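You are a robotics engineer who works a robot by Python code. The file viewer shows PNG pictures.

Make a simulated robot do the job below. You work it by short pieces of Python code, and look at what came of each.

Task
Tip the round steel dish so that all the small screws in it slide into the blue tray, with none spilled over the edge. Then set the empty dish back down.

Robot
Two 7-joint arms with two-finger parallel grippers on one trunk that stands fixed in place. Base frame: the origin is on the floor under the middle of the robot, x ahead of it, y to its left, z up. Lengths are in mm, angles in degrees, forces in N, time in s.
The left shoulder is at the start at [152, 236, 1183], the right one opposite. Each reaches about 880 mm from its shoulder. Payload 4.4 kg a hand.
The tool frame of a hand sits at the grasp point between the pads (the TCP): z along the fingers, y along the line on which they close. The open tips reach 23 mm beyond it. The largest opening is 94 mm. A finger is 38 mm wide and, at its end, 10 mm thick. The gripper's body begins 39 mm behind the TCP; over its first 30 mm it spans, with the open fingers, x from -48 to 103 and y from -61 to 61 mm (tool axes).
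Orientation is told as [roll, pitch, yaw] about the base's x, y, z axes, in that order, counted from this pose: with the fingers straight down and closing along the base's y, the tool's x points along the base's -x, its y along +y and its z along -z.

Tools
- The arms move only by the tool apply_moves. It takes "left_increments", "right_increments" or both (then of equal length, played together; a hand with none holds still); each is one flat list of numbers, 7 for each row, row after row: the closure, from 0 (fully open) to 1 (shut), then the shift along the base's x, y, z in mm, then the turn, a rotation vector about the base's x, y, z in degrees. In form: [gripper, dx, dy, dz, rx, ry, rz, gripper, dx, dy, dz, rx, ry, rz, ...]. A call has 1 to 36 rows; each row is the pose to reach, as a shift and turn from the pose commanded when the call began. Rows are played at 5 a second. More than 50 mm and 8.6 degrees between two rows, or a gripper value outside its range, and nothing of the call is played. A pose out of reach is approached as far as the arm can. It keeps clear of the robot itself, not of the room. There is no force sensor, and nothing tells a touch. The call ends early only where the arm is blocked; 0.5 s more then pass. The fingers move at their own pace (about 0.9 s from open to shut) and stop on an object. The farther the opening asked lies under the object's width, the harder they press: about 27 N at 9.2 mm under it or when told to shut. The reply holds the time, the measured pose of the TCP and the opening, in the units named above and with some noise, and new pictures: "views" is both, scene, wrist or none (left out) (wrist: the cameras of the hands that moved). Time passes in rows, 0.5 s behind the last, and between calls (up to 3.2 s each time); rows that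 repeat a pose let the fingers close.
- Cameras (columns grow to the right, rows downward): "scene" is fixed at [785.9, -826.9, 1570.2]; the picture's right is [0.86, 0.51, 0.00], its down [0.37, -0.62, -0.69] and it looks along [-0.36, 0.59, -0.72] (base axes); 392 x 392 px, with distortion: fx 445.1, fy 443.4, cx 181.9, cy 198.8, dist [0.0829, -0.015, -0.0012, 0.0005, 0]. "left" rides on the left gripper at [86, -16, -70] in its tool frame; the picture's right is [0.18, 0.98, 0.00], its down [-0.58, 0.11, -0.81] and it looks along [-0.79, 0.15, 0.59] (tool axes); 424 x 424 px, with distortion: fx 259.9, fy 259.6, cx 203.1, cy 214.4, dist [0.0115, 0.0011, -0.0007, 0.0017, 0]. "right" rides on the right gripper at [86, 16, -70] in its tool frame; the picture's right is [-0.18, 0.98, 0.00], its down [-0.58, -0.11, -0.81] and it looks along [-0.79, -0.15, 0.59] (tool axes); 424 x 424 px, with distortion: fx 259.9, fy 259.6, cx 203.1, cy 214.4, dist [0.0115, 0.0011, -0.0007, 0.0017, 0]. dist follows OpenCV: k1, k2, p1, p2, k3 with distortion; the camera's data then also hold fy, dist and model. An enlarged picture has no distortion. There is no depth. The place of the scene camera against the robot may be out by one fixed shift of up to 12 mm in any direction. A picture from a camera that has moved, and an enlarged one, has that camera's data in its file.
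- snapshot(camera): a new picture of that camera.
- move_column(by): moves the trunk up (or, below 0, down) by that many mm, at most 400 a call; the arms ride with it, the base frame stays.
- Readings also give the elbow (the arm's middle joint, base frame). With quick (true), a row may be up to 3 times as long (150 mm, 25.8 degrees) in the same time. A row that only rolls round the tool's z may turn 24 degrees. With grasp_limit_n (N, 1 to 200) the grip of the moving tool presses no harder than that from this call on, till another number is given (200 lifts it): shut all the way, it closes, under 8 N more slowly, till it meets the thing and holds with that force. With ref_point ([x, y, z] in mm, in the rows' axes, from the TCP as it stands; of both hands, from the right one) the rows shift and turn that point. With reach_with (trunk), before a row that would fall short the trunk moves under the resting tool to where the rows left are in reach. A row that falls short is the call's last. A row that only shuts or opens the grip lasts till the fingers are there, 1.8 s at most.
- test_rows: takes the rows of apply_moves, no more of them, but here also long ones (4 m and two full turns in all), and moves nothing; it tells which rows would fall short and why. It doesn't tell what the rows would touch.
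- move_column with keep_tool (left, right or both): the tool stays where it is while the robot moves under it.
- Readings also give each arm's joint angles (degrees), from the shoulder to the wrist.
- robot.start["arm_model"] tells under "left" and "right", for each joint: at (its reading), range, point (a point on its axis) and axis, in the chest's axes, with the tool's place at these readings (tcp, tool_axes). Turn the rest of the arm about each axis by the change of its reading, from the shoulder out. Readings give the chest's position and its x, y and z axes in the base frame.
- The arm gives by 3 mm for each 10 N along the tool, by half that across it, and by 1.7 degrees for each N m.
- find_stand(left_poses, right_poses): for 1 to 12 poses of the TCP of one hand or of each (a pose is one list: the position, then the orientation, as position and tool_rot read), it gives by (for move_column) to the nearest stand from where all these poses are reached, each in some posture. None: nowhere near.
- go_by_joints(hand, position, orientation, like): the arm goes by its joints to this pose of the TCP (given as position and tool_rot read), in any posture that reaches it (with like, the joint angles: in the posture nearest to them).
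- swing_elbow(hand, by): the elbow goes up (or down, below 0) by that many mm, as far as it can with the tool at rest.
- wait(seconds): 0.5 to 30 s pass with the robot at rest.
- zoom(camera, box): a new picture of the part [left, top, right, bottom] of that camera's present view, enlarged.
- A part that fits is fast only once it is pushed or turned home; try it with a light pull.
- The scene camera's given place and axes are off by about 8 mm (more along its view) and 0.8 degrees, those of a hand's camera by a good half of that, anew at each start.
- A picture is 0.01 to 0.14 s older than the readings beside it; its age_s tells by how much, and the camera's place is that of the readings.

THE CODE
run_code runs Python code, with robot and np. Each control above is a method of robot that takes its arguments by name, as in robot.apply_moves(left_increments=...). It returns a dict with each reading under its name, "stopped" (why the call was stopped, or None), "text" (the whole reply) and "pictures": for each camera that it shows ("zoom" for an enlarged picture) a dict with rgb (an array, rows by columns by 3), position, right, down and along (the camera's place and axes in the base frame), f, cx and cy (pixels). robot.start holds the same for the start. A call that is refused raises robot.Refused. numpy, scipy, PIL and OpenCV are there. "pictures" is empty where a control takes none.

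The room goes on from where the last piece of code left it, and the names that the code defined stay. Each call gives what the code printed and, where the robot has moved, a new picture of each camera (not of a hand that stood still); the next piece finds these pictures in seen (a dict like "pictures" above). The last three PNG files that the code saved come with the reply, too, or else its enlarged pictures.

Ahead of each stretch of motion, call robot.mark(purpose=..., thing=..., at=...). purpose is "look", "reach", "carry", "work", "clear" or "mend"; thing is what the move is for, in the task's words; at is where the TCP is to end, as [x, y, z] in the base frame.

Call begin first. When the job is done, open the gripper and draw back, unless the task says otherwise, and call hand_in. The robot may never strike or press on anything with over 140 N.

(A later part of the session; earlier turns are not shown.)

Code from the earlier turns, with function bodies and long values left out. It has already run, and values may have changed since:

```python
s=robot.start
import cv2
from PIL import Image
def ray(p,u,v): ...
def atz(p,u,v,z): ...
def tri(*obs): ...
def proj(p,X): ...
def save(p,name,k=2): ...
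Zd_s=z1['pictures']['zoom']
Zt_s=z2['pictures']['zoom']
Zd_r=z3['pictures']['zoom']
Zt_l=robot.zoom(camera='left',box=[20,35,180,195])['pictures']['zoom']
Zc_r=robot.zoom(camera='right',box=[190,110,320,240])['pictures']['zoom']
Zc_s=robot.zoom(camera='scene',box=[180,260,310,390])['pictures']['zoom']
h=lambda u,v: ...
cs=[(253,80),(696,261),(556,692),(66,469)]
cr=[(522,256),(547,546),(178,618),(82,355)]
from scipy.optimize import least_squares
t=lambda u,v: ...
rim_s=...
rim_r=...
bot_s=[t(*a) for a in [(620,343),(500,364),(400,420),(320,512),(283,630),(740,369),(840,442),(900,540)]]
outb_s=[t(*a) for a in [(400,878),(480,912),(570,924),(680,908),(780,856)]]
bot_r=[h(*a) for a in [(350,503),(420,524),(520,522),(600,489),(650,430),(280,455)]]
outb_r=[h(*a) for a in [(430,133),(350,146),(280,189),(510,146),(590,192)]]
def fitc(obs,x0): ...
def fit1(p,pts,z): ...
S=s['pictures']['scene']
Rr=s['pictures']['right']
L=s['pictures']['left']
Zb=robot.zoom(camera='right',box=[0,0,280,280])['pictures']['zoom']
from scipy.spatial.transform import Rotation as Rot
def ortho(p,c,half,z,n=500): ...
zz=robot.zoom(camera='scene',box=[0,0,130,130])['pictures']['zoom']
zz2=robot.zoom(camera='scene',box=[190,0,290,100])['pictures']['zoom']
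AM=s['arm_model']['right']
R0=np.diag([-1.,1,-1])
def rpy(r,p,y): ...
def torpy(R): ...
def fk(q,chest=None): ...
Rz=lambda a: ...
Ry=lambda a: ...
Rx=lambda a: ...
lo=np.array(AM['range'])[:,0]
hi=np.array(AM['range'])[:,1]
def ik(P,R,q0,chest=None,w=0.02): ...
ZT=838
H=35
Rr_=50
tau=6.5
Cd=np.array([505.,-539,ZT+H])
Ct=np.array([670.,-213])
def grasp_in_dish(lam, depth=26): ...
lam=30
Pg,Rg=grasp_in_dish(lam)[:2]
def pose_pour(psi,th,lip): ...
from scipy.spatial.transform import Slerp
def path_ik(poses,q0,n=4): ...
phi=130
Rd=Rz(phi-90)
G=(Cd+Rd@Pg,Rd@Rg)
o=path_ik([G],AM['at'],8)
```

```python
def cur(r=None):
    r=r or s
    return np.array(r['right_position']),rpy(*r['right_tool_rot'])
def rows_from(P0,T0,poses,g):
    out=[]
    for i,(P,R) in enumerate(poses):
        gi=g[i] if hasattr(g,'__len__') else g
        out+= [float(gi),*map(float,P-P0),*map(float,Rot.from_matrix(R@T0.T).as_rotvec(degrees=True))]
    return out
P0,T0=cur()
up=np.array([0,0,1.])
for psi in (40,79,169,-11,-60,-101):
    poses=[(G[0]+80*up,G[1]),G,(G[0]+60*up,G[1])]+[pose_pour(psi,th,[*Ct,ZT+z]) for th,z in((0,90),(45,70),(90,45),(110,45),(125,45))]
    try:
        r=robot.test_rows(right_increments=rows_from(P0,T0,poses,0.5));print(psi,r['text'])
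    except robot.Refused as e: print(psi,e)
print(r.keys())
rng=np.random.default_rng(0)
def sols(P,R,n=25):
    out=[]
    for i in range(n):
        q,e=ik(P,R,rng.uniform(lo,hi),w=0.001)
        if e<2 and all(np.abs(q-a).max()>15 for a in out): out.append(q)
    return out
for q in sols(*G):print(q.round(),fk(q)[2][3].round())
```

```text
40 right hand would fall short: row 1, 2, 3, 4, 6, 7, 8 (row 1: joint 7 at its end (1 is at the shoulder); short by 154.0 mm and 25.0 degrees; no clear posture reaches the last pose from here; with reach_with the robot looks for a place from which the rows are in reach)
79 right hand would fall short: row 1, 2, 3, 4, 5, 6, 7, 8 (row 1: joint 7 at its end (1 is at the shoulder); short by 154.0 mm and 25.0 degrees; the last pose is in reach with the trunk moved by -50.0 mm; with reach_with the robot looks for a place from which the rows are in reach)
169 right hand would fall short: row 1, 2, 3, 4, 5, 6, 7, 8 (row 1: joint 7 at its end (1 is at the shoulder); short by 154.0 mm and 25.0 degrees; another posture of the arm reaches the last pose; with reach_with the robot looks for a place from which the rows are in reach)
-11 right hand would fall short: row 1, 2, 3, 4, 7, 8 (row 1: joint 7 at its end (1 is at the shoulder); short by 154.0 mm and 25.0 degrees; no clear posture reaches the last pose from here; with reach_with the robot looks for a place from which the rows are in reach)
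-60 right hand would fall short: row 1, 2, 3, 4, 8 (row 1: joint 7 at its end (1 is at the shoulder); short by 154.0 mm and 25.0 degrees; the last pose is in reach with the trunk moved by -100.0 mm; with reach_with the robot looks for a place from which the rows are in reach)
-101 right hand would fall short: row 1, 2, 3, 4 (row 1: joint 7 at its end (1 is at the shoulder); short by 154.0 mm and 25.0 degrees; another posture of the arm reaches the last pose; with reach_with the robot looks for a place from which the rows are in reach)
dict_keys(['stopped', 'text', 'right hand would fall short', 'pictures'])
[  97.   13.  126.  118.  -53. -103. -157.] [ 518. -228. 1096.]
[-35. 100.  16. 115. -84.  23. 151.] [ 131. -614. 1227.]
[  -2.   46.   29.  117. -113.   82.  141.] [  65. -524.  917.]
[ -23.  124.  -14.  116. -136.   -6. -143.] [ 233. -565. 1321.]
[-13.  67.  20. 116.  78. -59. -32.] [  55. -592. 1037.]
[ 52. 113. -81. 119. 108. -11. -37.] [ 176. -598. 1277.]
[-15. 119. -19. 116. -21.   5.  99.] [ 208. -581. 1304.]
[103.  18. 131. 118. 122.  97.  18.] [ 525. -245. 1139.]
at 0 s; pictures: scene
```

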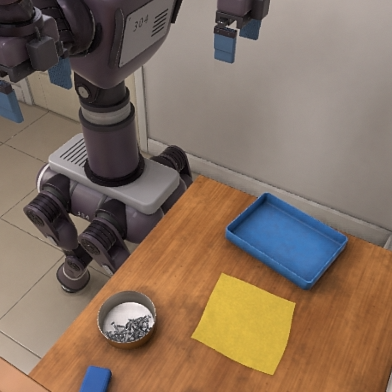

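```python
def grasp2(lam,side,depth=26):
    # side=+1: grip at +y of dish frame (x = pour dir); -1: at -y
    P,_,w=grasp_in_dish(lam,depth)
    P=P*np.array([1,side,1])
    return P,Rx(-tau*side)@Ry(-lam)@R0
def test(poses,r0=None,g=0.5):
    P0,T0=cur(r0)
    try: return robot.test_rows(right_increments=rows_from(P0,T0,poses,g))['text']
    except robot.Refused as e: return 'REFUSED '+str(e)
for side,phi in ((-1,180),(-1,165),(-1,150),(-1,130),(1,90),(1,100)):
  Pg,Rg=grasp2(30,side)
  Rd=Rz(phi-90*side);G=(Cd+Rd@Pg,Rd@Rg)
  for psi in (-101,-125,-150,169):
    poses=[(G[0]+80*up,G[1]),G,(G[0]+60*up,G[1])]+[pose_pour(psi,th,[*Ct,ZT+z]) for th,z in((20,90),(45,70),(70,55),(90,45),(110,45),(125,45))]
    print(side,phi,psi,test(poses)[:230])
```

```text
-1 180 -101 right hand would fall short: row 4, 5, 6, 8, 9 (row 4: joint 1, 2 at its end (1 is at the shoulder); short by 128.0 mm and 8.0 degrees; another posture of the arm reaches the last pose; with reach_with the robot looks for a place 
-1 180 -125 right hand would fall short: row 4, 5, 6, 7, 8, 9 (row 4: joint 1, 2 at its end (1 is at the shoulder); short by 164.0 mm and 16.0 degrees; another posture of the arm reaches the last pose; with reach_with the robot looks for a pl
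-1 180 -150 right hand would fall short: row 4, 5, 6, 7, 8, 9 (row 4: joint 1, 2 at its end (1 is at the shoulder); short by 190.0 mm and 27.0 degrees; another posture of the arm reaches the last pose; with reach_with the robot looks for a pl
-1 180 169 right hand would fall short: row 4, 5, 6, 7, 8, 9 (row 4: joint 1, 7 at its end (1 is at the shoulder); short by 224.0 mm and 129.0 degrees; another posture of the arm reaches the last pose; with reach_with the robot looks for a p
-1 165 -101 right hand would fall short: row 4, 5, 6, 8, 9 (row 4: joint 1, 2 at its end (1 is at the shoulder); short by 134.0 mm and 7.0 degrees; another posture of the arm reaches the last pose; with reach_with the robot looks for a place 
-1 165 -125 right hand would fall short: row 4, 5, 6, 7, 8, 9 (row 4: joint 1, 2 at its end (1 is at the shoulder); short by 168.0 mm and 12.0 degrees; another posture of the arm reaches the last pose; with reach_with the robot looks for a pl
-1 165 -150 right hand would fall short: row 4, 5, 6, 7, 8, 9 (row 4: joint 1, 2 at its end (1 is at the shoulder); short by 194.0 mm and 22.0 degrees; another posture of the arm reaches the last pose; with reach_with the robot looks for a pl
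-1 165 169 right hand would fall short: row 4, 5, 6, 7, 8, 9 (row 4: joint 7 at its end (1 is at the shoulder); short by 206.0 mm and 128.0 degrees; another posture of the arm reaches the last pose; with reach_with the robot looks for a plac
-1 150 -101 right hand would fall short: row 4, 5, 6, 8, 9 (row 4: joint 1, 2 at its end (1 is at the shoulder); short by 140.0 mm and 11.0 degrees; another posture of the arm reaches the last pose; with reach_with the robot looks for a place
-1 150 -125 right hand would fall short: row 4, 5, 6, 7, 8, 9 (row 4: joint 1, 2 at its end (1 is at the shoulder); short by 174.0 mm and 10.0 degrees; another posture of the arm reaches the last pose; with reach_with the robot looks for a pl
-1 150 -150 right hand would fall short: row 4, 5, 6, 7, 8, 9 (row 4: joint 1, 2 at its end (1 is at the shoulder); short by 199.0 mm and 19.0 degrees; another posture of the arm reaches the last pose; with reach_with the robot looks for a pl
-1 150 169 right hand would fall short: row 4, 5, 6, 7, 8, 9 (row 4: joint 1, 7 at its end (1 is at the shoulder); short by 187.0 mm and 126.0 degrees; another posture of the arm reaches the last pose; with reach_with the robot looks for a p
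-1 130 -101 right hand would fall short: row 4, 5, 6, 8, 9 (row 4: joint 1, 2 at its end (1 is at the shoulder); short by 148.0 mm and 18.0 degrees; another posture of the arm reaches the last pose; with reach_with the robot looks for a place
-1 130 -125 right hand would fall short: row 4, 5, 6, 7, 8, 9 (row 4: joint 1, 2 at its end (1 is at the shoulder); short by 182.0 mm and 13.0 degrees; another posture of the arm reaches the last pose; with reach_with the robot looks for a pl
-1 130 -150 right hand would fall short: row 4, 5, 6, 7, 8, 9 (row 4: joint 1, 2 at its end (1 is at the shoulder); short by 205.0 mm and 14.0 degrees; another posture of the arm reaches the last pose; with reach_with the robot looks for a pl
-1 130 169 right hand would fall short: row 4, 5, 6, 7, 8, 9 (row 4: joint 1, 7 at its end (1 is at the shoulder); short by 168.0 mm and 126.0 degrees; another posture of the arm reaches the last pose; with reach_with the robot looks for a p
1 90 -101 right hand would fall short: row 4, 5, 6, 7, 8, 9 (row 4: joint 1, 2 at its end (1 is at the shoulder); short by 166.0 mm and 44.0 degrees; another posture of the arm reaches the last pose; with reach_with the robot looks for a pl
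1 90 -125 right hand would fall short: row 4, 5, 6, 7, 8, 9 (row 4: joint 1, 2 at its end (1 is at the shoulder); short by 160.0 mm and 54.0 degrees; another posture of the arm reaches the last pose; with reach_with the robot looks for a pl
1 90 -150 right hand would fall short: row 4, 5, 6, 7, 8, 9 (row 4: joint 1, 2 at its end (1 is at the shoulder); short by 145.0 mm and 62.0 degrees; another posture of the arm reaches the last pose; with reach_with the robot looks for a pl
1 90 169 right hand would fall short: row 4, 5, 6, 7, 8, 9 (row 4: joint 7 at its end (1 is at the shoulder); short by 236.0 mm and 134.0 degrees; another posture of the arm reaches the last pose; with reach_with the robot looks for a plac
1 100 -101 right hand would fall short: row 4, 5, 6, 7, 8, 9 (row 4: joint 1, 2 at its end (1 is at the shoulder); short by 161.0 mm and 45.0 degrees; another posture of the arm reaches the last pose; with reach_with the robot looks for a pl
1 100 -125 right hand would fall short: row 4, 5, 6, 7, 8, 9 (row 4: joint 1, 2 at its end (1 is at the shoulder); short by 156.0 mm and 56.0 degrees; another posture of the arm reaches the last pose; with reach_with the robot looks for a pl
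1 100 -150 right hand would fall short: row 4, 5, 6, 7, 8, 9 (row 4: joint 1, 2 at its end (1 is at the shoulder); short by 142.0 mm and 64.0 degrees; another posture of the arm reaches the last pose; with reach_with the robot looks for a pl
1 100 169 right hand would fall short: row 4, 5, 6, 7, 8, 9 (row 4: joint 7 at its end (1 is at the shoulder); short by 264.0 mm and 139.0 degrees; another posture of the arm reaches the last pose; with reach_with the robot looks for a plac
at 0 s; pictures: scene
```

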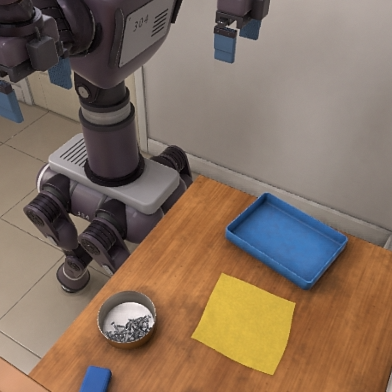

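```python
AX=np.array(AM['axis']);AX/=np.linalg.norm(AX,axis=1)[:,None];PT=np.array(AM['point']);AT=np.array(AM['at'])
KK=[np.array([[0,-a[2],a[1]],[a[2],0,-a[0]],[-a[1],a[0],0]]) for a in AX]
U,_,Vt=np.linalg.svd(np.array(AM['tool_axes']).T);TA=U@Vt
CH=(np.array(s['chest position']),np.array(s['chest axes']).T)
def fkj(q,ch=None):
    cp,ca=ch or CH
    R=ca.copy();t=cp.copy();pts=np.zeros((7,3));ax=np.zeros((7,3))
    for i in range(7):
        pts[i]=R@PT[i]+t;ax[i]=R@AX[i]
        a=np.radians(q[i]-AT[i]);Ri=np.eye(3)+np.sin(a)*KK[i]+(1-np.cos(a))*KK[i]@KK[i]
        t=t+R@(PT[i]-Ri@PT[i]);R=R@Ri
    p=R@np.array(AM['tcp'])+t
    J=np.vstack([np.cross(ax,p-pts).T,ax.T*300])*np.pi/180
    return p,R@TA,pts,J
mid=(lo+hi)/2;hw=(hi-lo)/2
def ikj(P,R,q,ch=None,it=30,k=0.0):
    q=np.array(q,float)
    for _ in range(it):
        p,T,pts,J=fkj(q,ch)
        e=np.concatenate([P-p,Rot.from_matrix(R@T.T).as_rotvec()*300])
        Ji=J.T@np.linalg.inv(J@J.T+0.02*np.eye(6))
        dq=Ji@e
        if k: dq+=(np.eye(7)-Ji@J)@(-k*((q-mid)/hw)**5)
        m=np.abs(dq).max()
        if m>15:dq*=15/m
        q=np.clip(q+dq,lo,hi)
        if np.linalg.norm(e)<0.3 and (not k or _>2):break
    return q,np.linalg.norm(e)
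def allsols(P,R,n=200):
    out=[]
    for i in range(n):
        q,e=ikj(P,R,rng.uniform(lo,hi),it=60)
        if e<1 and all(np.abs(q-a).max()>20 for a in out): out.append(q)
    return out
def follow(poses,q,n=5,k=4):
    p0,T0,_,_=fkj(q);out=[];worst=0
    for P,R in poses:
        rv=Rot.from_matrix(R@T0.T).as_rotvec()
        for j in range(1,n+1):
            q,e=ikj(p0+(P-p0)*j/n,Rot.from_rotvec(rv*j/n).as_matrix()@T0,q,k=k);worst=max(worst,e)
        out.append(q);p0,T0=P,R
    return out,worst
side,phi,psi=-1,165,-101
Pg,Rg=grasp2(30,side);Rd=Rz(phi-90*side);G=(Cd+Rd@Pg,Rd@Rg)
poses=[G,(G[0]+60*up,G[1])]+[pose_pour(psi,th,[*Ct,ZT+z]) for th,z in((20,90),(45,70),(70,55),(90,45),(110,45),(125,45))]
for q in allsols(G[0]+80*up,G[1]):
    o,w=follow(poses,q)
    print(q.round(),fkj(q)[2][3].round(),'worst',round(w,1),'margin',round(min(np.minimum(a-lo,hi-a).min() for a in o)),'end',o[-1].round(),fkj(o[-1])[2][3].round())
```

```text
[ -52.  114.   44.  120. -110.   79.  -28.] [ 209. -588. 1280.] worst 146.4 margin 0 end [ -66.  147.   35.   92.   72.   77. -160.] [ 386. -480. 1260.]
[   8.   80.    5.  124. -126.  110.  -43.] [ 162. -611. 1090.] worst 0.1 margin 8 end [ 26.  45. -11.  98. -43.  53. -83.] [ 236. -492.  898.]
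[-66. 113.  58. 120.  69. -80. 152.] [ 207. -590. 1275.] worst 373.0 margin 0 end [-66. 147.  28.  93.  76.  79. 172.] [ 384. -483. 1258.]
[-24. 120.  12. 122.  74. -73. 154.] [ 226. -572. 1312.] worst 373.0 margin 0 end [-66. 147.  28.  93.  76.  79. 172.] [ 384. -483. 1258.]
[  54.   -3.   60.  126.  -56. -106.   28.] [ 366. -199.  865.] worst 164.5 margin 0 end [ 115.   16.  147.   99.  -64. -115.   18.] [ 525. -205. 1210.]
[   9.   74.    7.  124.   49. -115.  132.] [ 160. -604. 1057.] worst 0.1 margin 3 end [ 25.  31.   3.  98. 119. -64. 108.] [ 229. -426.  847.]
[ 76. -11.  84. 127. -66. -85.  16.] [ 437. -122.  960.] worst 164.5 margin 0 end [ 115.   16.  147.   99.  -64. -115.   18.] [ 525. -205. 1210.]
[ 130.  107. -141.  125.   65.  -80.  153.] [ 213. -592. 1282.] worst 11.0 margin 0 end [ 26.  42.  -7.  98. 132. -55. 101.] [ 233. -477.  884.]
[129.  13. 140. 125. 103.  24. 172.] [ 502. -161. 1300.] worst 616.0 margin 0 end [170. 147. 147. 114. 162. -40.  84.] [  76. -570. 1051.]
[  45.    3.   51.  126.  131.  115. -145.] [ 331. -247.  839.] worst 163.3 margin 0 end [ 115.   16.  147.   99.  116.  115. -162.] [ 525. -203. 1207.]
[ 136.  106. -147.  125. -115.   79.  -27.] [ 215. -590. 1286.] worst 0.1 margin 18 end [ 30.  57. -24.  98. -23.  46. -96.] [ 254. -532.  953.]
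[ 109.  108. -118.  126.   66.  -81.  152.] [ 209. -595. 1274.] worst 9.8 margin 0 end [ 25.  42.  -7.  98. 132. -55. 101.] [ 233. -477.  883.]
[ 107.  108. -116.  126. -114.   81.  -28.] [ 209. -595. 1274.] worst 0.0 margin 18 end [ 29.  56. -23.  98. -25.  46. -95.] [ 252. -529.  947.]
[104.  -7. 113. 126. -73. -58.   6.] [ 493.  -94. 1111.] worst 164.5 margin 0 end [ 115.   16.  147.   99.  -64. -115.   18.] [ 525. -205. 1210.]
[  83.  108.  -91.  127. -113.   82.  -28.] [ 206. -598. 1268.] worst 0.0 margin 18 end [ 29.  54. -20.  98. -29.  47. -92.] [ 248. -523.  937.]
[  90.  -11.   98.  127.  110.   72. -169.] [ 468. -100. 1028.] worst 163.3 margin 0 end [ 115.   16.  147.   99.  116.  115. -162.] [ 525. -203. 1207.]
[  53.  107.  -59.  126. -112.   84.  -29.] [ 203. -600. 1260.] worst 0.0 margin 16 end [ 27.  49. -15.  98. -37.  50. -87.] [ 241. -508.  916.]
[-21. 147.  -8. 122. -95.  44. -19.] [ 308. -459. 1406.] worst 146.4 margin 0 end [ -66.  147.   35.   92.   72.   77. -160.] [ 386. -480. 1260.]
[  35.  107.  -39.  125. -112.   85.  -29.] [ 199. -602. 1252.] worst 0.1 margin 12 end [ 26.  47. -13.  98. -40.  51. -84.] [ 238. -498.  905.]
[  70.  -10.   77.  127.  116.   90. -161.] [ 421. -136.  933.] worst 163.3 margin 0 end [ 115.   16.  147.   99.  116.  115. -162.] [ 525. -203. 1207.]
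[125.   8. 135. 126. -77. -31.  -4.] [ 506. -140. 1265.] worst 164.5 margin 0 end [ 115.   16.  147.   99.  -64. -115.   18.] [ 525. -205. 1210.]
[  11.  100.  -11.  124. -114.   91.  -32.] [ 186. -611. 1214.] worst 0.1 margin 9 end [ 26.  46. -11.  98. -42.  52. -83.] [ 237. -493.  899.]
[ 45. 107. -50. 126.  68. -84. 151.] [ 202. -601. 1257.] worst 0.0 margin 3 end [ 25.  34.   0.  98. 123. -62. 107.] [ 229. -441.  856.]
[-42. 115.  33. 121.  71. -78. 152.] [ 212. -586. 1286.] worst 373.0 margin 0 end [-66. 147.  28.  93.  76.  79. 172.] [ 384. -483. 1258.]
[-21. 147.  -8. 122.  85. -44. 161.] [ 308. -459. 1406.] worst 373.0 margin 0 end [-66. 147.  28.  93.  76.  79. 172.] [ 384. -483. 1258.]
[ 19. 104. -22. 125.  68. -87. 149.] [ 194. -606. 1237.] worst 0.0 margin 4 end [ 25.  32.   3.  98. 119. -64. 108.] [ 229. -426.  847.]
at 0 s; pictures: none, as the robot has not moved
```

```python
side,phi,psi=-1,165,-101
Pg,Rg=grasp2(30,side,27);Rd=Rz(phi-90*side);G=(Cd+Rd@Pg,Rd@Rg)
print(G[0],torpy(G[1]))
PRE=(G[0]+np.array([0,0,110.]),G[1])
poses=[G,(G[0]+60*up,G[1])]+[pose_pour(psi,th,[Ct[0]+3,Ct[1]+18,ZT+z]) for th,z in((0,90),(20,80),(45,60),(70,40),(90,35),(110,40),(120,45))]
for q0 in ([35,107,-39,125,-112,85,-29],[53,107,-59,126,-112,84,-29],[70,107,-76,126,-112,84,-29],[60,100,-60,126,-112,84,-29]):
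    q,e=ikj(*PRE,q0);print('pre',q.round(),e)
    for f in np.linspace(0,1,6):
        p,T,pts,_=fkj(AT+(q-AT)*f);print('    ',p.round(),torpy(T).round(),'elbow',pts[3].round(),'wrist',pts[5].round())
    o,w=follow(poses,q,k=0)
    print(' worst',w)
    for a in o: print('  ',a.round(),fkj(a)[2][3].round(),fkj(a)[2][5].round())
```

```text
[ 457.88133351 -522.53809454  875.40303728] [   7.49487545  -29.78758554 -108.73941372]
pre [  36.  110.  -38.  126. -108.   85.  -31.] 0.0017839907782320858
     [ 298. -437. 1208.] [0. 0. 0.] elbow [  45. -610. 1207.] wrist [ 298. -437. 1370.]
     [ 362. -428. 1153.] [ -0.   1. -20.] elbow [ 101. -618. 1197.] wrist [ 366. -428. 1315.]
     [ 412. -420. 1099.] [ -5.  -1. -41.] elbow [ 148. -617. 1203.] wrist [ 419. -408. 1261.]
     [ 446. -429. 1050.] [ -8.  -9. -61.] elbow [ 181. -611. 1221.] wrist [ 454. -396. 1209.]
     [ 462. -464. 1011.] [ -5. -21. -83.] elbow [ 196. -603. 1248.] wrist [ 468. -406. 1162.]
     [ 458. -523.  985.] [   7.  -30. -109.] elbow [ 193. -597. 1275.] wrist [ 464. -440. 1125.]
 worst 0.34427420174868634
   [  32.   96.  -43.  121. -122.   84.  -27.] [ 213. -610. 1185.] [ 464. -440. 1015.]
   [  34.  104.  -40.  125. -115.   85.  -28.] [ 204. -605. 1235.] [ 464. -440. 1075.]
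   [  87.   42.  -71.   96. -112.  115.   -8.] [ 495. -367. 1100.] [ 634.  -50. 1070.]
   [  81.   49.  -62.  103. -110.  101.   -8.] [ 470. -417. 1090.] [ 623. -106. 1097.]
   [  69.   57.  -51.  109. -106.   80.  -13.] [ 419. -478. 1066.] [ 608. -187. 1094.]
   [ 54.  62. -40. 110. -96.  57. -25.] [ 356. -521. 1032.] [ 592. -268. 1053.]
   [ 41.  60. -29. 108. -79.  46. -45.] [ 306. -532.  991.] [ 582. -322. 1008.]
   [ 31.  50. -17. 103. -60.  47. -66.] [ 262. -508.  926.] [ 574. -359.  956.]
   [ 28.  44. -11. 100. -53.  51. -75.] [ 246. -484.  895.] [ 572. -369.  929.]
pre [  55.  110.  -57.  127. -109.   85.  -31.] 0.003934707360438629
     [ 298. -437. 1208.] [0. 0. 0.] elbow [  45. -610. 1207.] wrist [ 298. -437. 1370.]
     [ 366. -424. 1149.] [ -0.   2. -19.] elbow [ 108. -618. 1191.] wrist [ 371. -425. 1311.]
     [ 419. -412. 1093.] [ -5.  -1. -39.] elbow [ 161. -616. 1198.] wrist [ 426. -400. 1255.]
     [ 453. -420. 1046.] [ -8.  -9. -59.] elbow [ 195. -609. 1220.] wrist [ 460. -386. 1204.]
     [ 467. -459. 1010.] [ -5. -21. -82.] elbow [ 205. -602. 1249.] wrist [ 473. -399. 1160.]
     [ 458. -523.  985.] [   7.  -30. -109.] elbow [ 193. -597. 1276.] wrist [ 464. -440. 1125.]
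 worst 0.2956868346987233
   [  48.   99.  -63.  122. -121.   80.  -24.] [ 227. -605. 1208.] [ 464. -440. 1015.]
   [  52.  105.  -60.  125. -115.   83.  -27.] [ 210. -602. 1248.] [ 464. -440. 1075.]
   [  87.   42.  -71.   96. -112.  115.   -8.] [ 495. -367. 1100.] [ 634.  -50. 1070.]
   [  81.   49.  -62.  103. -110.  101.   -8.] [ 470. -417. 1090.] [ 623. -106. 1097.]
   [  69.   57.  -51.  109. -106.   80.  -13.] [ 419. -478. 1066.] [ 608. -187. 1094.]
   [ 54.  62. -40. 110. -96.  57. -25.] [ 356. -521. 1032.] [ 592. -268. 1053.]
   [ 41.  60. -29. 108. -79.  46. -45.] [ 306. -532.  991.] [ 582. -322. 1008.]
   [ 31.  50. -17. 103. -60.  47. -66.] [ 262. -508.  926.] [ 574. -359.  956.]
   [ 28.  44. -11. 100. -53.  51. -75.] [ 246. -484.  895.] [ 572. -369.  929.]
pre [  72.  110.  -75.  127. -110.   85.  -31.] 0.0025854821644748253
     [ 298. -437. 1208.] [0. 0. 0.] elbow [  45. -610. 1207.] wrist [ 298. -437. 1370.]
     [ 370. -420. 1145.] [  0.   2. -18.] elbow [ 115. -619. 1187.] wrist [ 375. -423. 1307.]
     [ 425. -404. 1089.] [ -5.  -0. -38.] elbow [ 173. -615. 1194.] wrist [ 433. -392. 1250.]
     [ 459. -413. 1043.] [ -9. -10. -58.] elbow [ 207. -607. 1221.] wrist [ 466. -377. 1201.]
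     [ 472. -457. 1010.] [ -5. -22. -81.] elbow [ 213. -600. 1253.] wrist [ 477. -395. 1160.]
     [ 458. -523.  985.] [   7.  -30. -109.] elbow [ 193. -597. 1276.] wrist [ 464. -440. 1125.]
 worst 0.29258464842902265
   [  64.  100.  -81.  122. -121.   78.  -22.] [ 237. -600. 1224.] [ 464. -440. 1015.]
   [  68.  106.  -78.  126. -115.   81.  -27.] [ 213. -599. 1255.] [ 464. -440. 1075.]
   [  89.   43.  -74.   96. -110.  113.   -7.] [ 498. -367. 1112.] [ 634.  -50. 1070.]
   [  83.   50.  -65.  103. -108.   99.   -7.] [ 473. -418. 1105.] [ 623. -106. 1097.]
   [  72.   59.  -55.  109. -104.   77.  -12.] [ 422. -481. 1082.] [ 608. -187. 1094.]
   [ 57.  64. -44. 111. -94.  54. -25.] [ 360. -526. 1050.] [ 592. -268. 1053.]
   [ 44.  63. -33. 108. -76.  42. -46.] [ 311. -539. 1009.] [ 582. -322. 1008.]
   [ 32.  53. -19. 103. -57.  45. -69.] [ 266. -517.  939.] [ 574. -359.  956.]
   [ 28.  46. -14. 100. -49.  49. -77.] [ 249. -494.  905.] [ 572. -369.  929.]
pre [  58.  110.  -61.  127. -109.   85.  -31.] 0.10177333599011523
     [ 298. -437. 1208.] [0. 0. 0.] elbow [  45. -610. 1207.] wrist [ 298. -437. 1370.]
     [ 367. -423. 1148.] [  0.   2. -19.] elbow [ 109. -619. 1190.] wrist [ 371. -425. 1310.]
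     [ 420. -410. 1092.] [ -5.  -0. -39.] elbow [ 163. -616. 1197.] wrist [ 427. -398. 1254.]
     [ 454. -419. 1045.] [ -8.  -9. -59.] elbow [ 197. -609. 1220.] wrist [ 461. -384. 1203.]
     [ 468. -459. 1010.] [ -5. -21. -82.] elbow [ 207. -601. 1250.] wrist [ 474. -398. 1160.]
     [ 458. -523.  985.] [   7.  -30. -109.] elbow [ 193. -597. 1276.] wrist [ 464. -440. 1125.]
 worst 0.2956872111184861
   [  51.   99.  -67.  122. -121.   80.  -24.] [ 229. -604. 1212.] [ 464. -440. 1015.]
   [  55.  106.  -64.  125. -115.   82.  -27.] [ 210. -601. 1249.] [ 464. -440. 1075.]
   [  87.   42.  -71.   96. -112.  115.   -8.] [ 495. -367. 1100.] [ 634.  -50. 1070.]
   [  81.   49.  -62.  103. -110.  101.   -8.] [ 470. -417. 1090.] [ 623. -106. 1097.]
   [  69.   57.  -51.  109. -106.   80.  -13.] [ 419. -478. 1066.] [ 608. -187. 1094.]
   [ 54.  62. -40. 110. -96.  57. -25.] [ 356. -521. 1032.] [ 592. -268. 1053.]
   [ 41.  60. -29. 108. -79.  46. -45.] [ 306. -532.  991.] [ 582. -322. 1008.]
   [ 31.  50. -17. 103. -60.  47. -66.] [ 262. -508.  926.] [ 574. -359.  956.]
   [ 28.  44. -11. 100. -53.  51. -75.] [ 246. -484.  895.] [ 572. -369.  929.]
at 0 s; pictures: none, as the robot has not moved
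```

```python
def grasp3(lam,side,depth,Rrim=50):
    P,Rg=grasp2(lam,side,depth)
    P=P.copy();P[1]+=side*(Rrim-50-2.8)
    return P,Rg
Pg,Rg=grasp3(30,side,27);Rd=Rz(phi-90*side);G=(Cd+Rd@Pg,Rd@Rg)
PRE=(G[0]+np.array([0,0,85.]),G[1])
q,e=ikj(*PRE,[70,109,-75,126,-112,84,-29]);print(q.round(),G[0])
robot.mark(purpose='reach',thing='round steel dish',at=[float(x) for x in G[0].round(1)])
r=robot.go_by_joints(hand='right',position=[float(x) for x in PRE[0]],orientation=[float(x) for x in torpy(PRE[1])],like=[float(x) for x in q])
print(r['text'])
```

```text
[  69.  108.  -76.  126. -112.   83.  -29.] [ 460.58592582 -523.26278787  875.40303728]
time_s: 6.4
left_position: [454.2, -70.7, 1173.0]
left_tool_rot: [0.0, 0.0, 0.0]
left_width: 93.9
left_joint angles: [110.8, 30.7, -54.3, 111.8, 103.9, -106.2, 107.9]
left_elbow: [524.8, 251.0, 1231.0]
right_position: [460.0, -524.2, 960.1]
right_tool_rot: [7.4, -29.7, -108.7]
right_width: 94.1
right_joint angles: [55.8, 108.4, -60.5, 126.4, -111.1, 83.5, -29.3]
right_elbow: [200.7, -599.7, 1261.0]
trunk travel left (down, up): [-175.0, 213.0]
chest position: [106.7, -0.7, 1163.9]
chest axes: [[0.9551, 0.0, -0.2963], [0.0, 1.0, 0.0], [0.2963, 0.0, 0.9551]]
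at 6 s; pictures: scene, right
```

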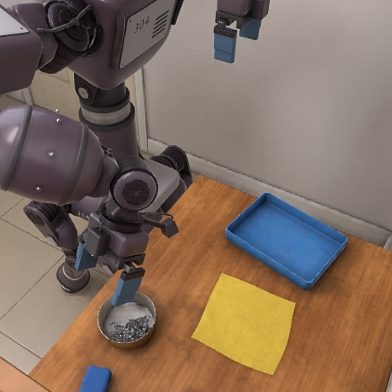

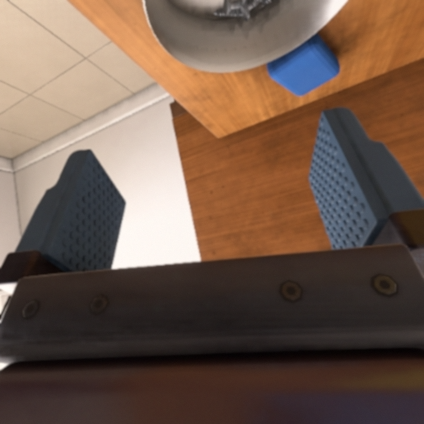

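```python
W1=seen['right'];S1=seen['scene']
def circ(c,R,n=72,Rd=np.eye(3)):
    a=np.linspace(0,2*np.pi,n,endpoint=False)
    return np.array(c)+(Rd@np.stack([R*np.cos(a),R*np.sin(a),0*a])).T
def overlay(p,sets,name,k=2):
    im=cv2.resize(np.ascontiguousarray(p['rgb']),None,fx=k,fy=k,interpolation=cv2.INTER_CUBIC)
    for X,col in sets:
        X=np.atleast_2d(X);ok=(X-p['position'])@p['along']>5
        for u,v in proj(p,X[ok]):
            if abs(u)<5000 and abs(v)<5000: cv2.circle(im,(int(round((u+.5)*k-.5)),int(round((v+.5)*k-.5))),2,col,-1)
    Image.fromarray(im).save(name)
def tips(r):
    P,T=cur(r);w=r['right_width']/2
    return np.array([P+T@np.array([x,y*w,23]) for x in(-19,19) for y in(-1,1)])
Z1=robot.zoom(camera='right',box=[110,0,370,260])['pictures']['zoom']
Z2=robot.zoom(camera='scene',box=[60,190,220,350])['pictures']['zoom']
overlay(Z1,[(circ(Cd,50),(255,0,0)),(tips(r),(0,255,0))],'a.png')
overlay(Z2,[(circ(Cd,50),(255,0,0)),(tips(r),(0,255,0))],'b.png',3)
for psi_ in (-101,-90,-80):
    poses=[G,(G[0]+60*up,G[1])]+[pose_pour(psi_,th,[Ct[0]+3,Ct[1]+18,ZT+z]) for th,z in((0,90),(20,80),(45,60),(70,40),(90,35),(110,40),(120,45),(135,80))]
    print(psi_,test(poses,r))
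```

```text
-101 every row is in reach
-90 every row is in reach
-80 every row is in reach
at 6 s; pictures: scene, a.png, b.png
```

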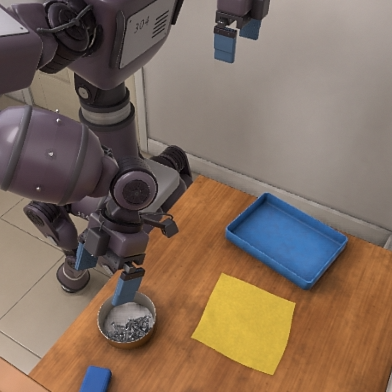

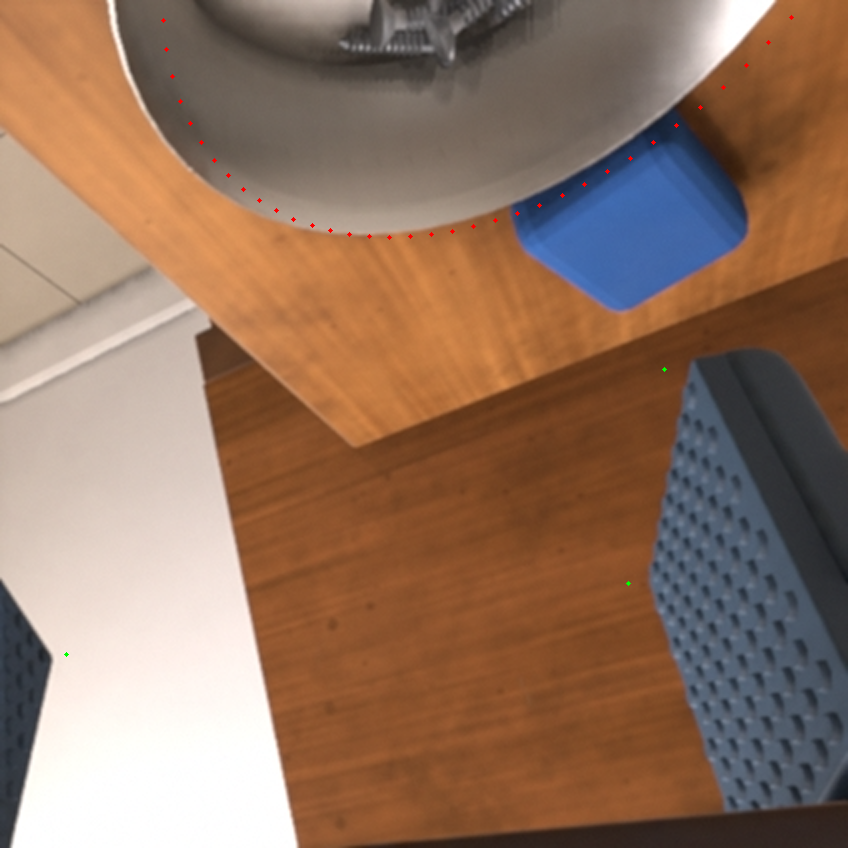

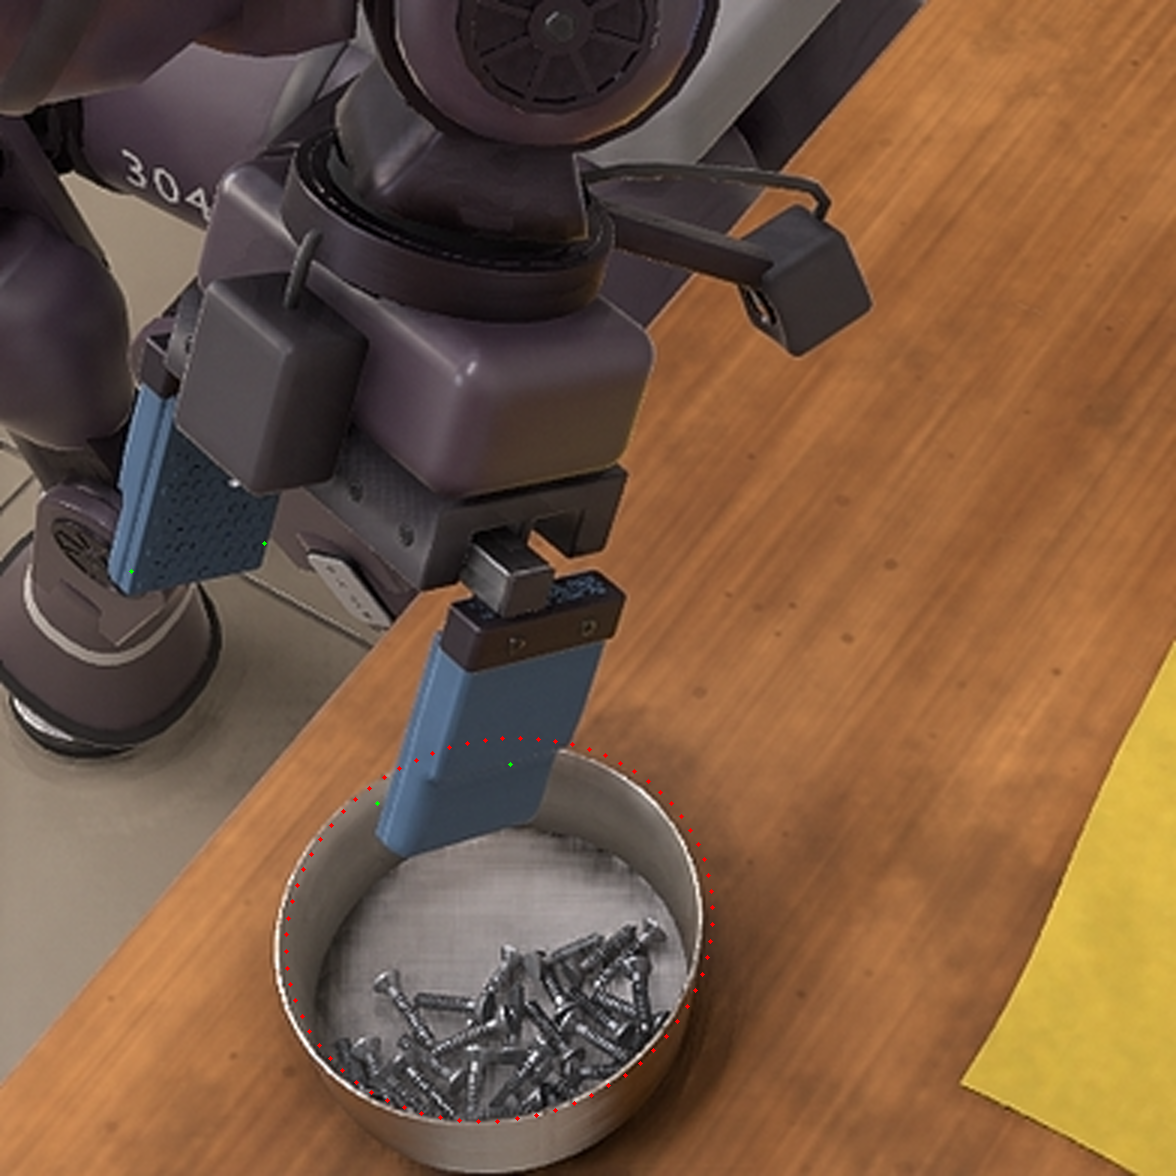

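```python
t3=t
rim_w1=[h(*a) for a in [(112,10),(126,70),(152,122),(191,170),(240,204),(300,226),(370,234),(440,229),(505,208),(570,177),(630,141),(690,92),(740,41),(770,6)]]
def adj(p,e):
    # e: 3 shift, 3 rot(deg) in camera axes
    A=np.array([p['right'],p['down'],p['along']]).T
    U,_,Vt=np.linalg.svd(A);A=U@Vt
    B=A@Rot.from_rotvec(np.radians(e[3:])).as_matrix()
    o=dict(p);o['position']=np.array(p['position'])+A@e[:3];o['right'],o['down'],o['along']=B.T
    return o
P1,T1=cur(r)
def camres(p,X,uv):  # mm at the point
    o,d=ray(p,*uv);v=X-o;e=v-d*(v@d);return np.array([e@p['right'],e@p['down']])
def unpack(x):
    return dict(es=x[0:6],er=x[6:12],el=x[12:18],c=x[18:20],zr=x[20],R=x[21],Rb=x[22],zt=x[23],cl=x[24:32].reshape(4,2),tr=x[32:40].reshape(4,2),ztr=x[40],hw=x[41],tc=x[42:44])
extra=[]
def res(x):
    u=unpack(x);o=[]
    o+=[u['es'][:3]/8,u['es'][3:]/0.6,u['er'][:3]/2.5,u['er'][3:]/0.35,u['el'][:3]/2.5,u['el'][3:]/0.35]
    sc=lambda p:adj(p,u['es']);ri=lambda p:adj(p,u['er']);le=lambda p:adj(p,u['el'])
    def cir(p,pts,z,R,sg): return np.array([np.hypot(*(atz(p,a,b,z)[:2]-u['c']))-R for a,b in pts])/sg
    o+=[cir(sc(Zd_s),rim_s,u['zr'],u['R'],1),cir(ri(Zd_r),rim_r,u['zr'],u['R'],1.5),cir(ri(Z1),rim_w1,u['zr'],u['R'],1)]
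    o+=[cir(sc(Zd_s),bot_s,u['zt']+1.2,u['Rb']-1,1.5),cir(sc(Zd_s),outb_s,u['zt']+.5,u['Rb'],1.5),cir(ri(Zd_r),bot_r,u['zt']+1.2,u['Rb']-1,2),cir(ri(Zd_r),outb_r,u['zt']+.5,u['Rb'],2)]
    for k in range(4):
        X=np.array([*u['cl'][k],u['zt']+1]);o+=[camres(sc(Zc_s),X,h(*cs[k]))/.7,camres(ri(Zc_r),X,h(*cr[k]))/1]
    o.append(camres(le(Zt_l),np.array([*u['cl'][1],u['zt']+1]),h(106,577))/1)
    ts=[h(92,277),h(298,93),h(715,327),h(523,558)];tl=[h(141,117),h(712,309),h(600,762)]
    for k in range(4):
        X=np.array([*u['tr'][k],u['ztr']]);o.append(camres(sc(Zt_s),X,ts[k])/1.5)
        o.append(camres(le(Zt_l),X,tl[k])/1.5 if k<3 else camres(ri(Zc_r),X,h(657,604))/2)
    X=np.array([*u['tc'],u['zt']]);o+=[camres(ri(Z1),X,h(356,446))/1.5,camres(ri(Zb),X,h(141,304))/2]
    F=lambda a,b:P1+T1@np.array([a*19,b*u['hw'],23])
    o+=[camres(ri(Z1),F(1,1),h(692,361))/1,camres(ri(Z1),F(-1,1),h(650,581))/1,camres(ri(Z1),F(-1,-1),h(51,658))/1,camres(ri(W1),F(1,-1),(91,150))/1]
    o+=[camres(sc(Z2),F(-1,-1),t3(132,596))/1.5,camres(sc(Z2),F(1,-1),t3(264,566))/1.5,camres(sc(Z2),F(-1,1),t3(376,833))/1.5]
    for f in extra:o+=f(u)
    return np.concatenate(o)
x0=np.concatenate([np.zeros(18),[500,-539,873,50,46,838],np.array([[596,-352],[743,-340],[759,-489],[612,-501]]).ravel(),np.array([[561,-267],[587,-123],[780,-160],[751,-303]]).ravel(),[863,50,409,-736]]).astype(float)
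o=least_squares(res,x0);u=unpack(o.x);xb=o.x
sd=unpack(np.sqrt(np.diag(np.linalg.inv(o.jac.T@o.jac))))
for k in u:print(k,np.round(u[k],1).tolist(),'+-',np.round(sd[k],1).ravel()[:3])
print(np.abs(o.fun).max(),o.fun[-18:].round(1))
```

```text
es [0.7, -2.0, -1.6, 0.4, -0.0, -0.4] +- [4.7 4.5 4. ]
er [-0.6, 0.5, 2.5, 0.5, 0.1, 0.3] +- [0.7 0.7 1.4]
el [-0.4, -0.4, -0.5, -0.0, -0.2, 0.1] +- [2.2 2.1 2.2]
c [501.1, -534.6] +- [0.6 0.8]
zr 873.6 +- [0.9]
R 50.1 +- [0.3]
Rb 46.3 +- [0.4]
zt 840.0 +- [1.3]
cl [[592.0, -348.1], [739.6, -336.1], [756.3, -483.5], [608.4, -496.3]] +- [1.5 1.5 2.1]
tr [[556.8, -263.4], [583.0, -122.4], [774.3, -158.3], [747.7, -299.3]] +- [2.  2.1 2.4]
ztr 869.8 +- [1.9]
hw 48.7 +- [0.7]
tc [411.8, -737.9] +- [1.5 2.6]
1.3789907386959406 [-0.2  0.9  0.6  0.5 -0.5 -0.  -0.5  0.2  0.5  0.3 -0.1 -0.2 -1.2 -0.6
 -1.1 -0.1 -0.1  0.2]
at 6 s; pictures: none, as the robot has not moved
```

```python
ZT=840.;Cd=np.array([501.1,-534.6,873.6]);Ct=u['tr'].mean(0);ZTR=870
Pg,Rg=grasp3(30,side,26.5,50.1);Rd0=Rz(phi-90*side);G=(Cd+Rd0@Pg,Rd0@Rg)
cmd=PRE
def ease(n):
    x=np.arange(1,n+1)/n;return (1-np.cos(np.pi*x))/2
def lerp(A,B,f):
    rv=Rot.from_matrix(B[1]@A[1].T).as_rotvec()
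    return A[0]+(B[0]-A[0])*f,Rot.from_rotvec(rv*f).as_matrix()@A[1]
def play(poses,g,**kw):
    global cmd,r
    r=robot.apply_moves(right_increments=rows_from(cmd[0],cmd[1],poses,g),**kw)
    if r['stopped']: cmd=cur(r);print('STOPPED',r['stopped'])
    else: cmd=poses[-1]
    P,T=cur(r)
    print('t',r['time_s'],'pos',P,'rot',r['right_tool_rot'],'w',r['right_width'],'err',(P-poses[-1][0]).round(1),Rot.from_matrix(T@poses[-1][1].T).as_rotvec(degrees=True).round(1),'elbow',r['right_elbow'],'q',r['right_joint angles'],'chest',r['chest position'])
    return r
g_open=1-34/94
print(G[0])
robot.mark(purpose='reach',thing='round steel dish',at=[float(x) for x in G[0].round(1)])
f=ease(9)
poses=[]
for x in f:
    P,R=lerp(cmd,G,x);P=P.copy();P[:2]=cmd[0][:2]+(G[0][:2]-cmd[0][:2])*min(1,x*2);poses.append((P,R))
play(poses,g_open);
```

```text
[ 456.5720176  -518.682837    876.49982321]
t 8.5 pos [ 456.6 -518.4  875.6] rot [7.4, -29.7, -108.9] w 34.4 err [ 0.   0.3 -0.9] [ 0.1  0.  -0.2] elbow [229.9, -602.9, 1208.1] q [49.7, 99.9, -64.0, 123.0, -120.8, 80.5, -23.2] chest [106.8, -0.7, 1163.9]
at 9 s; pictures: scene, right
```

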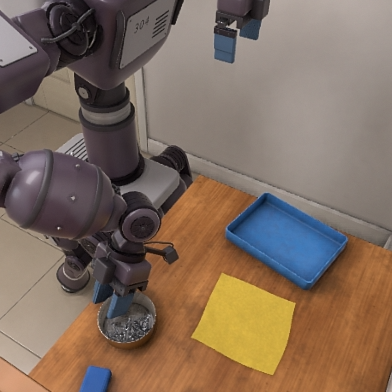

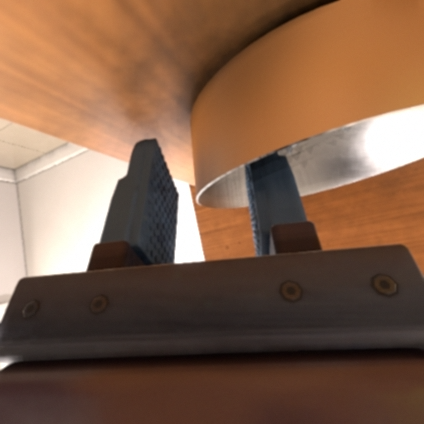

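```python
Z3=robot.zoom(camera='right',box=[90,0,424,334])['pictures']['zoom']
Z4=robot.zoom(camera='scene',box=[80,265,175,360])['pictures']['zoom']
dish_sets=lambda c,Rd=np.eye(3):[(circ(c,50.1,Rd=Rd),(255,0,0)),(circ(c-Rd[:,2]*33.6,46.3,Rd=Rd),(255,255,0))]
overlay(adj(Z3,u['er']),dish_sets(Cd)+[(tips(r),(0,255,0))],'a.png')
overlay(adj(Z4,u['es']),dish_sets(Cd)+[(tips(r),(0,255,0))],'b.png',2)
```

```text
at 9 s; pictures: a.png, b.png
```

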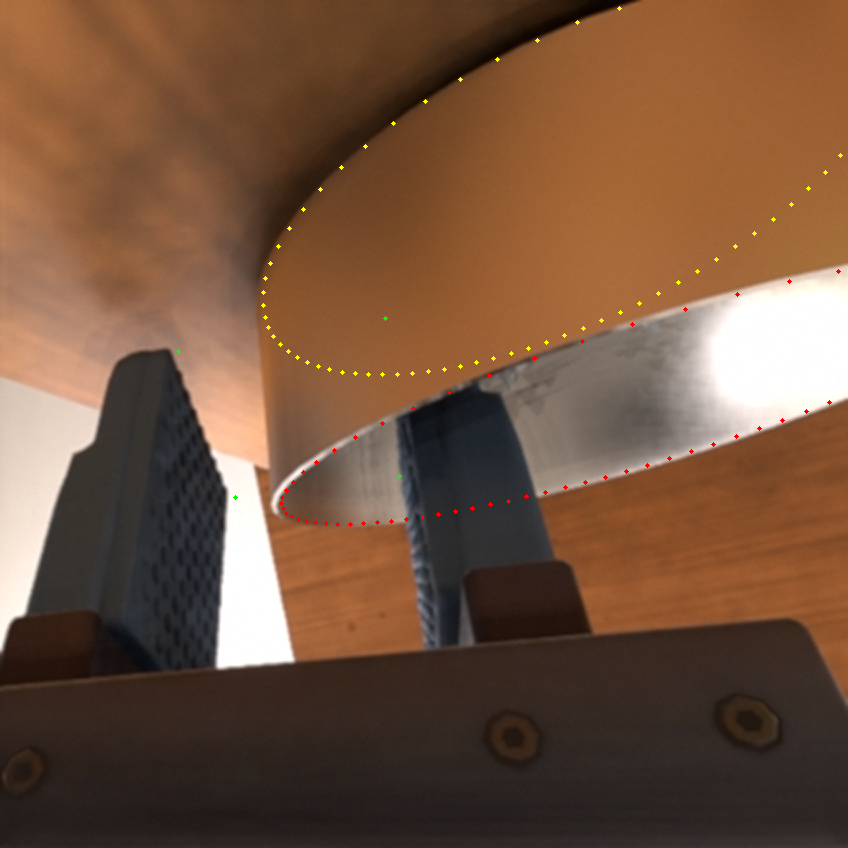

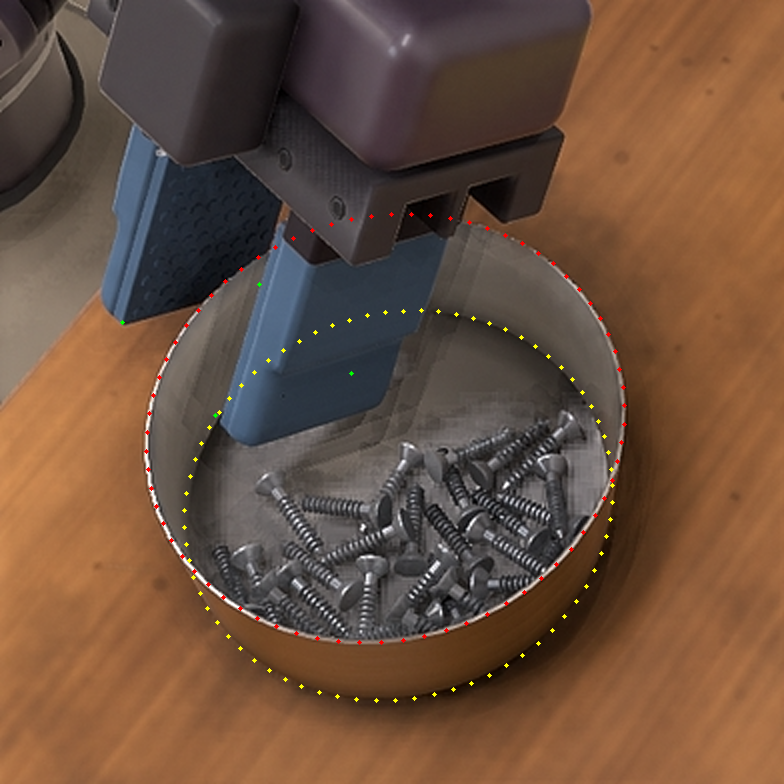

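```python
play([G]*4,[0.78,0.9,1.0,1.0]);
Z3=robot.zoom(camera='right',box=[90,0,424,334])['pictures']['zoom']
Z4=robot.zoom(camera='scene',box=[80,265,175,360])['pictures']['zoom']
overlay(adj(Z3,u['er']),dish_sets(Cd)+[(tips(r),(0,255,0))],'a.png')
overlay(adj(Z4,u['es']),dish_sets(Cd)+[(tips(r),(0,255,0))],'b.png',2)
```

```text
t 10.3 pos [ 456.4 -518.3  875.8] rot [7.4, -29.7, -108.9] w 10.3 err [-0.2  0.4 -0.7] [ 0.1  0.  -0.2] elbow [229.9, -602.9, 1208.1] q [49.7, 100.0, -64.0, 123.1, -120.9, 80.3, -23.1] chest [106.8, -0.7, 1163.9]
at 10 s; pictures: scene, right, a.png, b.png
```

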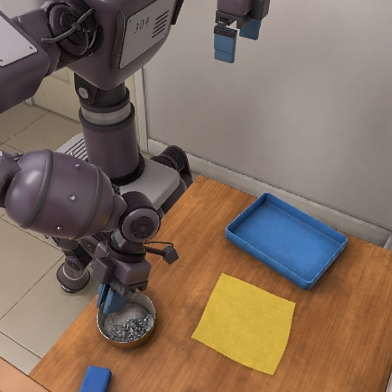

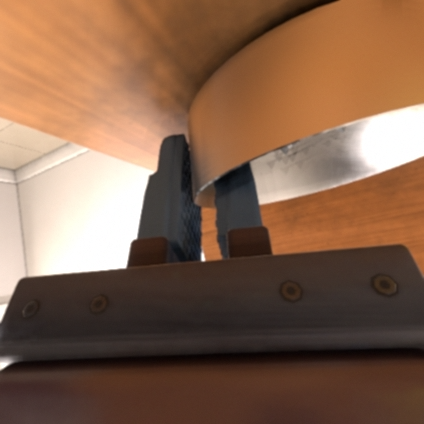

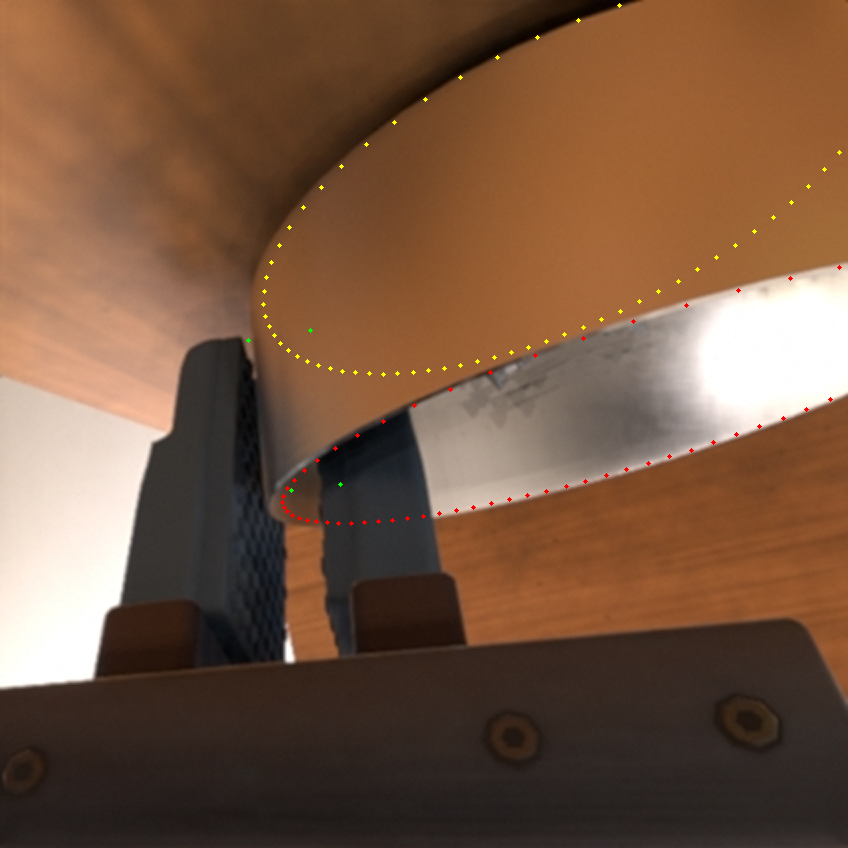

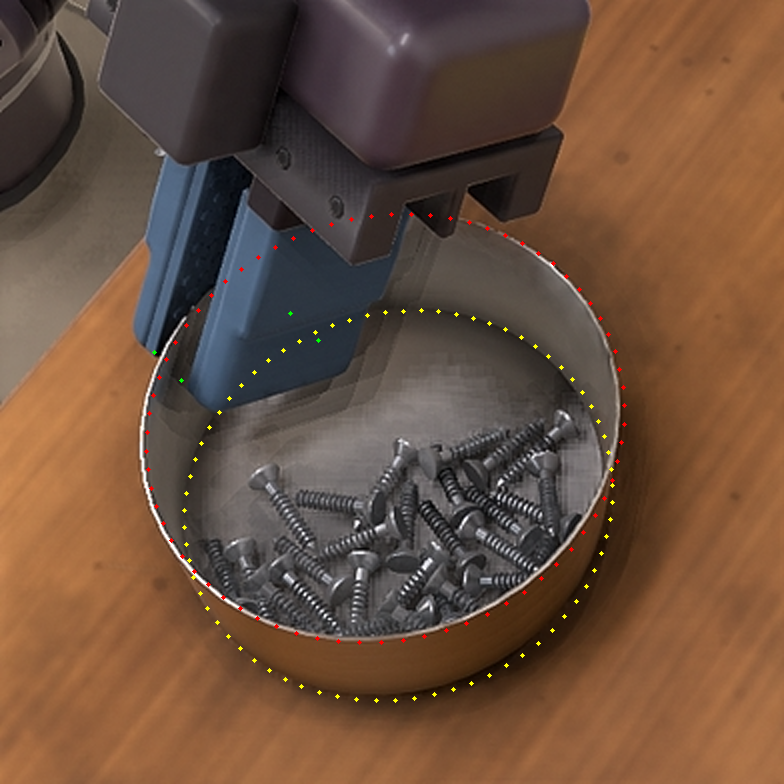

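```python
Cd=Cd+np.array([-1.4,0.3,0])
Pg=Rd0.T@(G[0]-Cd)   # TCP in dish frame
print(Pg)
psi=-100.6
ep=Rz(psi)[:,0]
LIP=np.array([*(Ct-18*ep[:2])])
robot.mark(purpose='carry',thing='round steel dish',at=[float(x) for x in pose_pour(psi,15,[*LIP,ZT+95])[0].round(1)])
LIFT=(G[0]+np.array([3,5,60.]),G[1])
play([(G[0]+np.array([3*x**3,5*x**3,60*x]),G[1]) for x in ease(6)],1.0);
def dish_now(r):
    P,T=cur(r);Rd=T@Rg.T;return P-Rd@Pg,Rd
c,Rd=dish_now(r)
Z3=robot.zoom(camera='right',box=[90,0,424,334])['pictures']['zoom']
Z4=robot.zoom(camera='scene',box=[75,245,175,345])['pictures']['zoom']
overlay(adj(Z3,u['er']),dish_sets(c,Rd)+[(tips(r),(0,255,0))],'a.png')
overlay(adj(Z4,u['es']),dish_sets(c,Rd)+[(tips(r),(0,255,0))],'b.png',2)
```

```text
[ -3.92267785 -45.70045125   2.89982321]
t 11.9 pos [ 459.8 -514.   936.4] rot [7.2, -29.6, -108.9] w 10.2 err [ 0.2 -0.3 -0.1] [ 0.3  0.2 -0.3] elbow [212.2, -599.6, 1242.7] q [53.0, 105.3, -59.9, 126.4, -113.8, 83.9, -26.4] chest [106.9, -0.7, 1163.9]
at 12 s; pictures: scene, right, a.png, b.png
```

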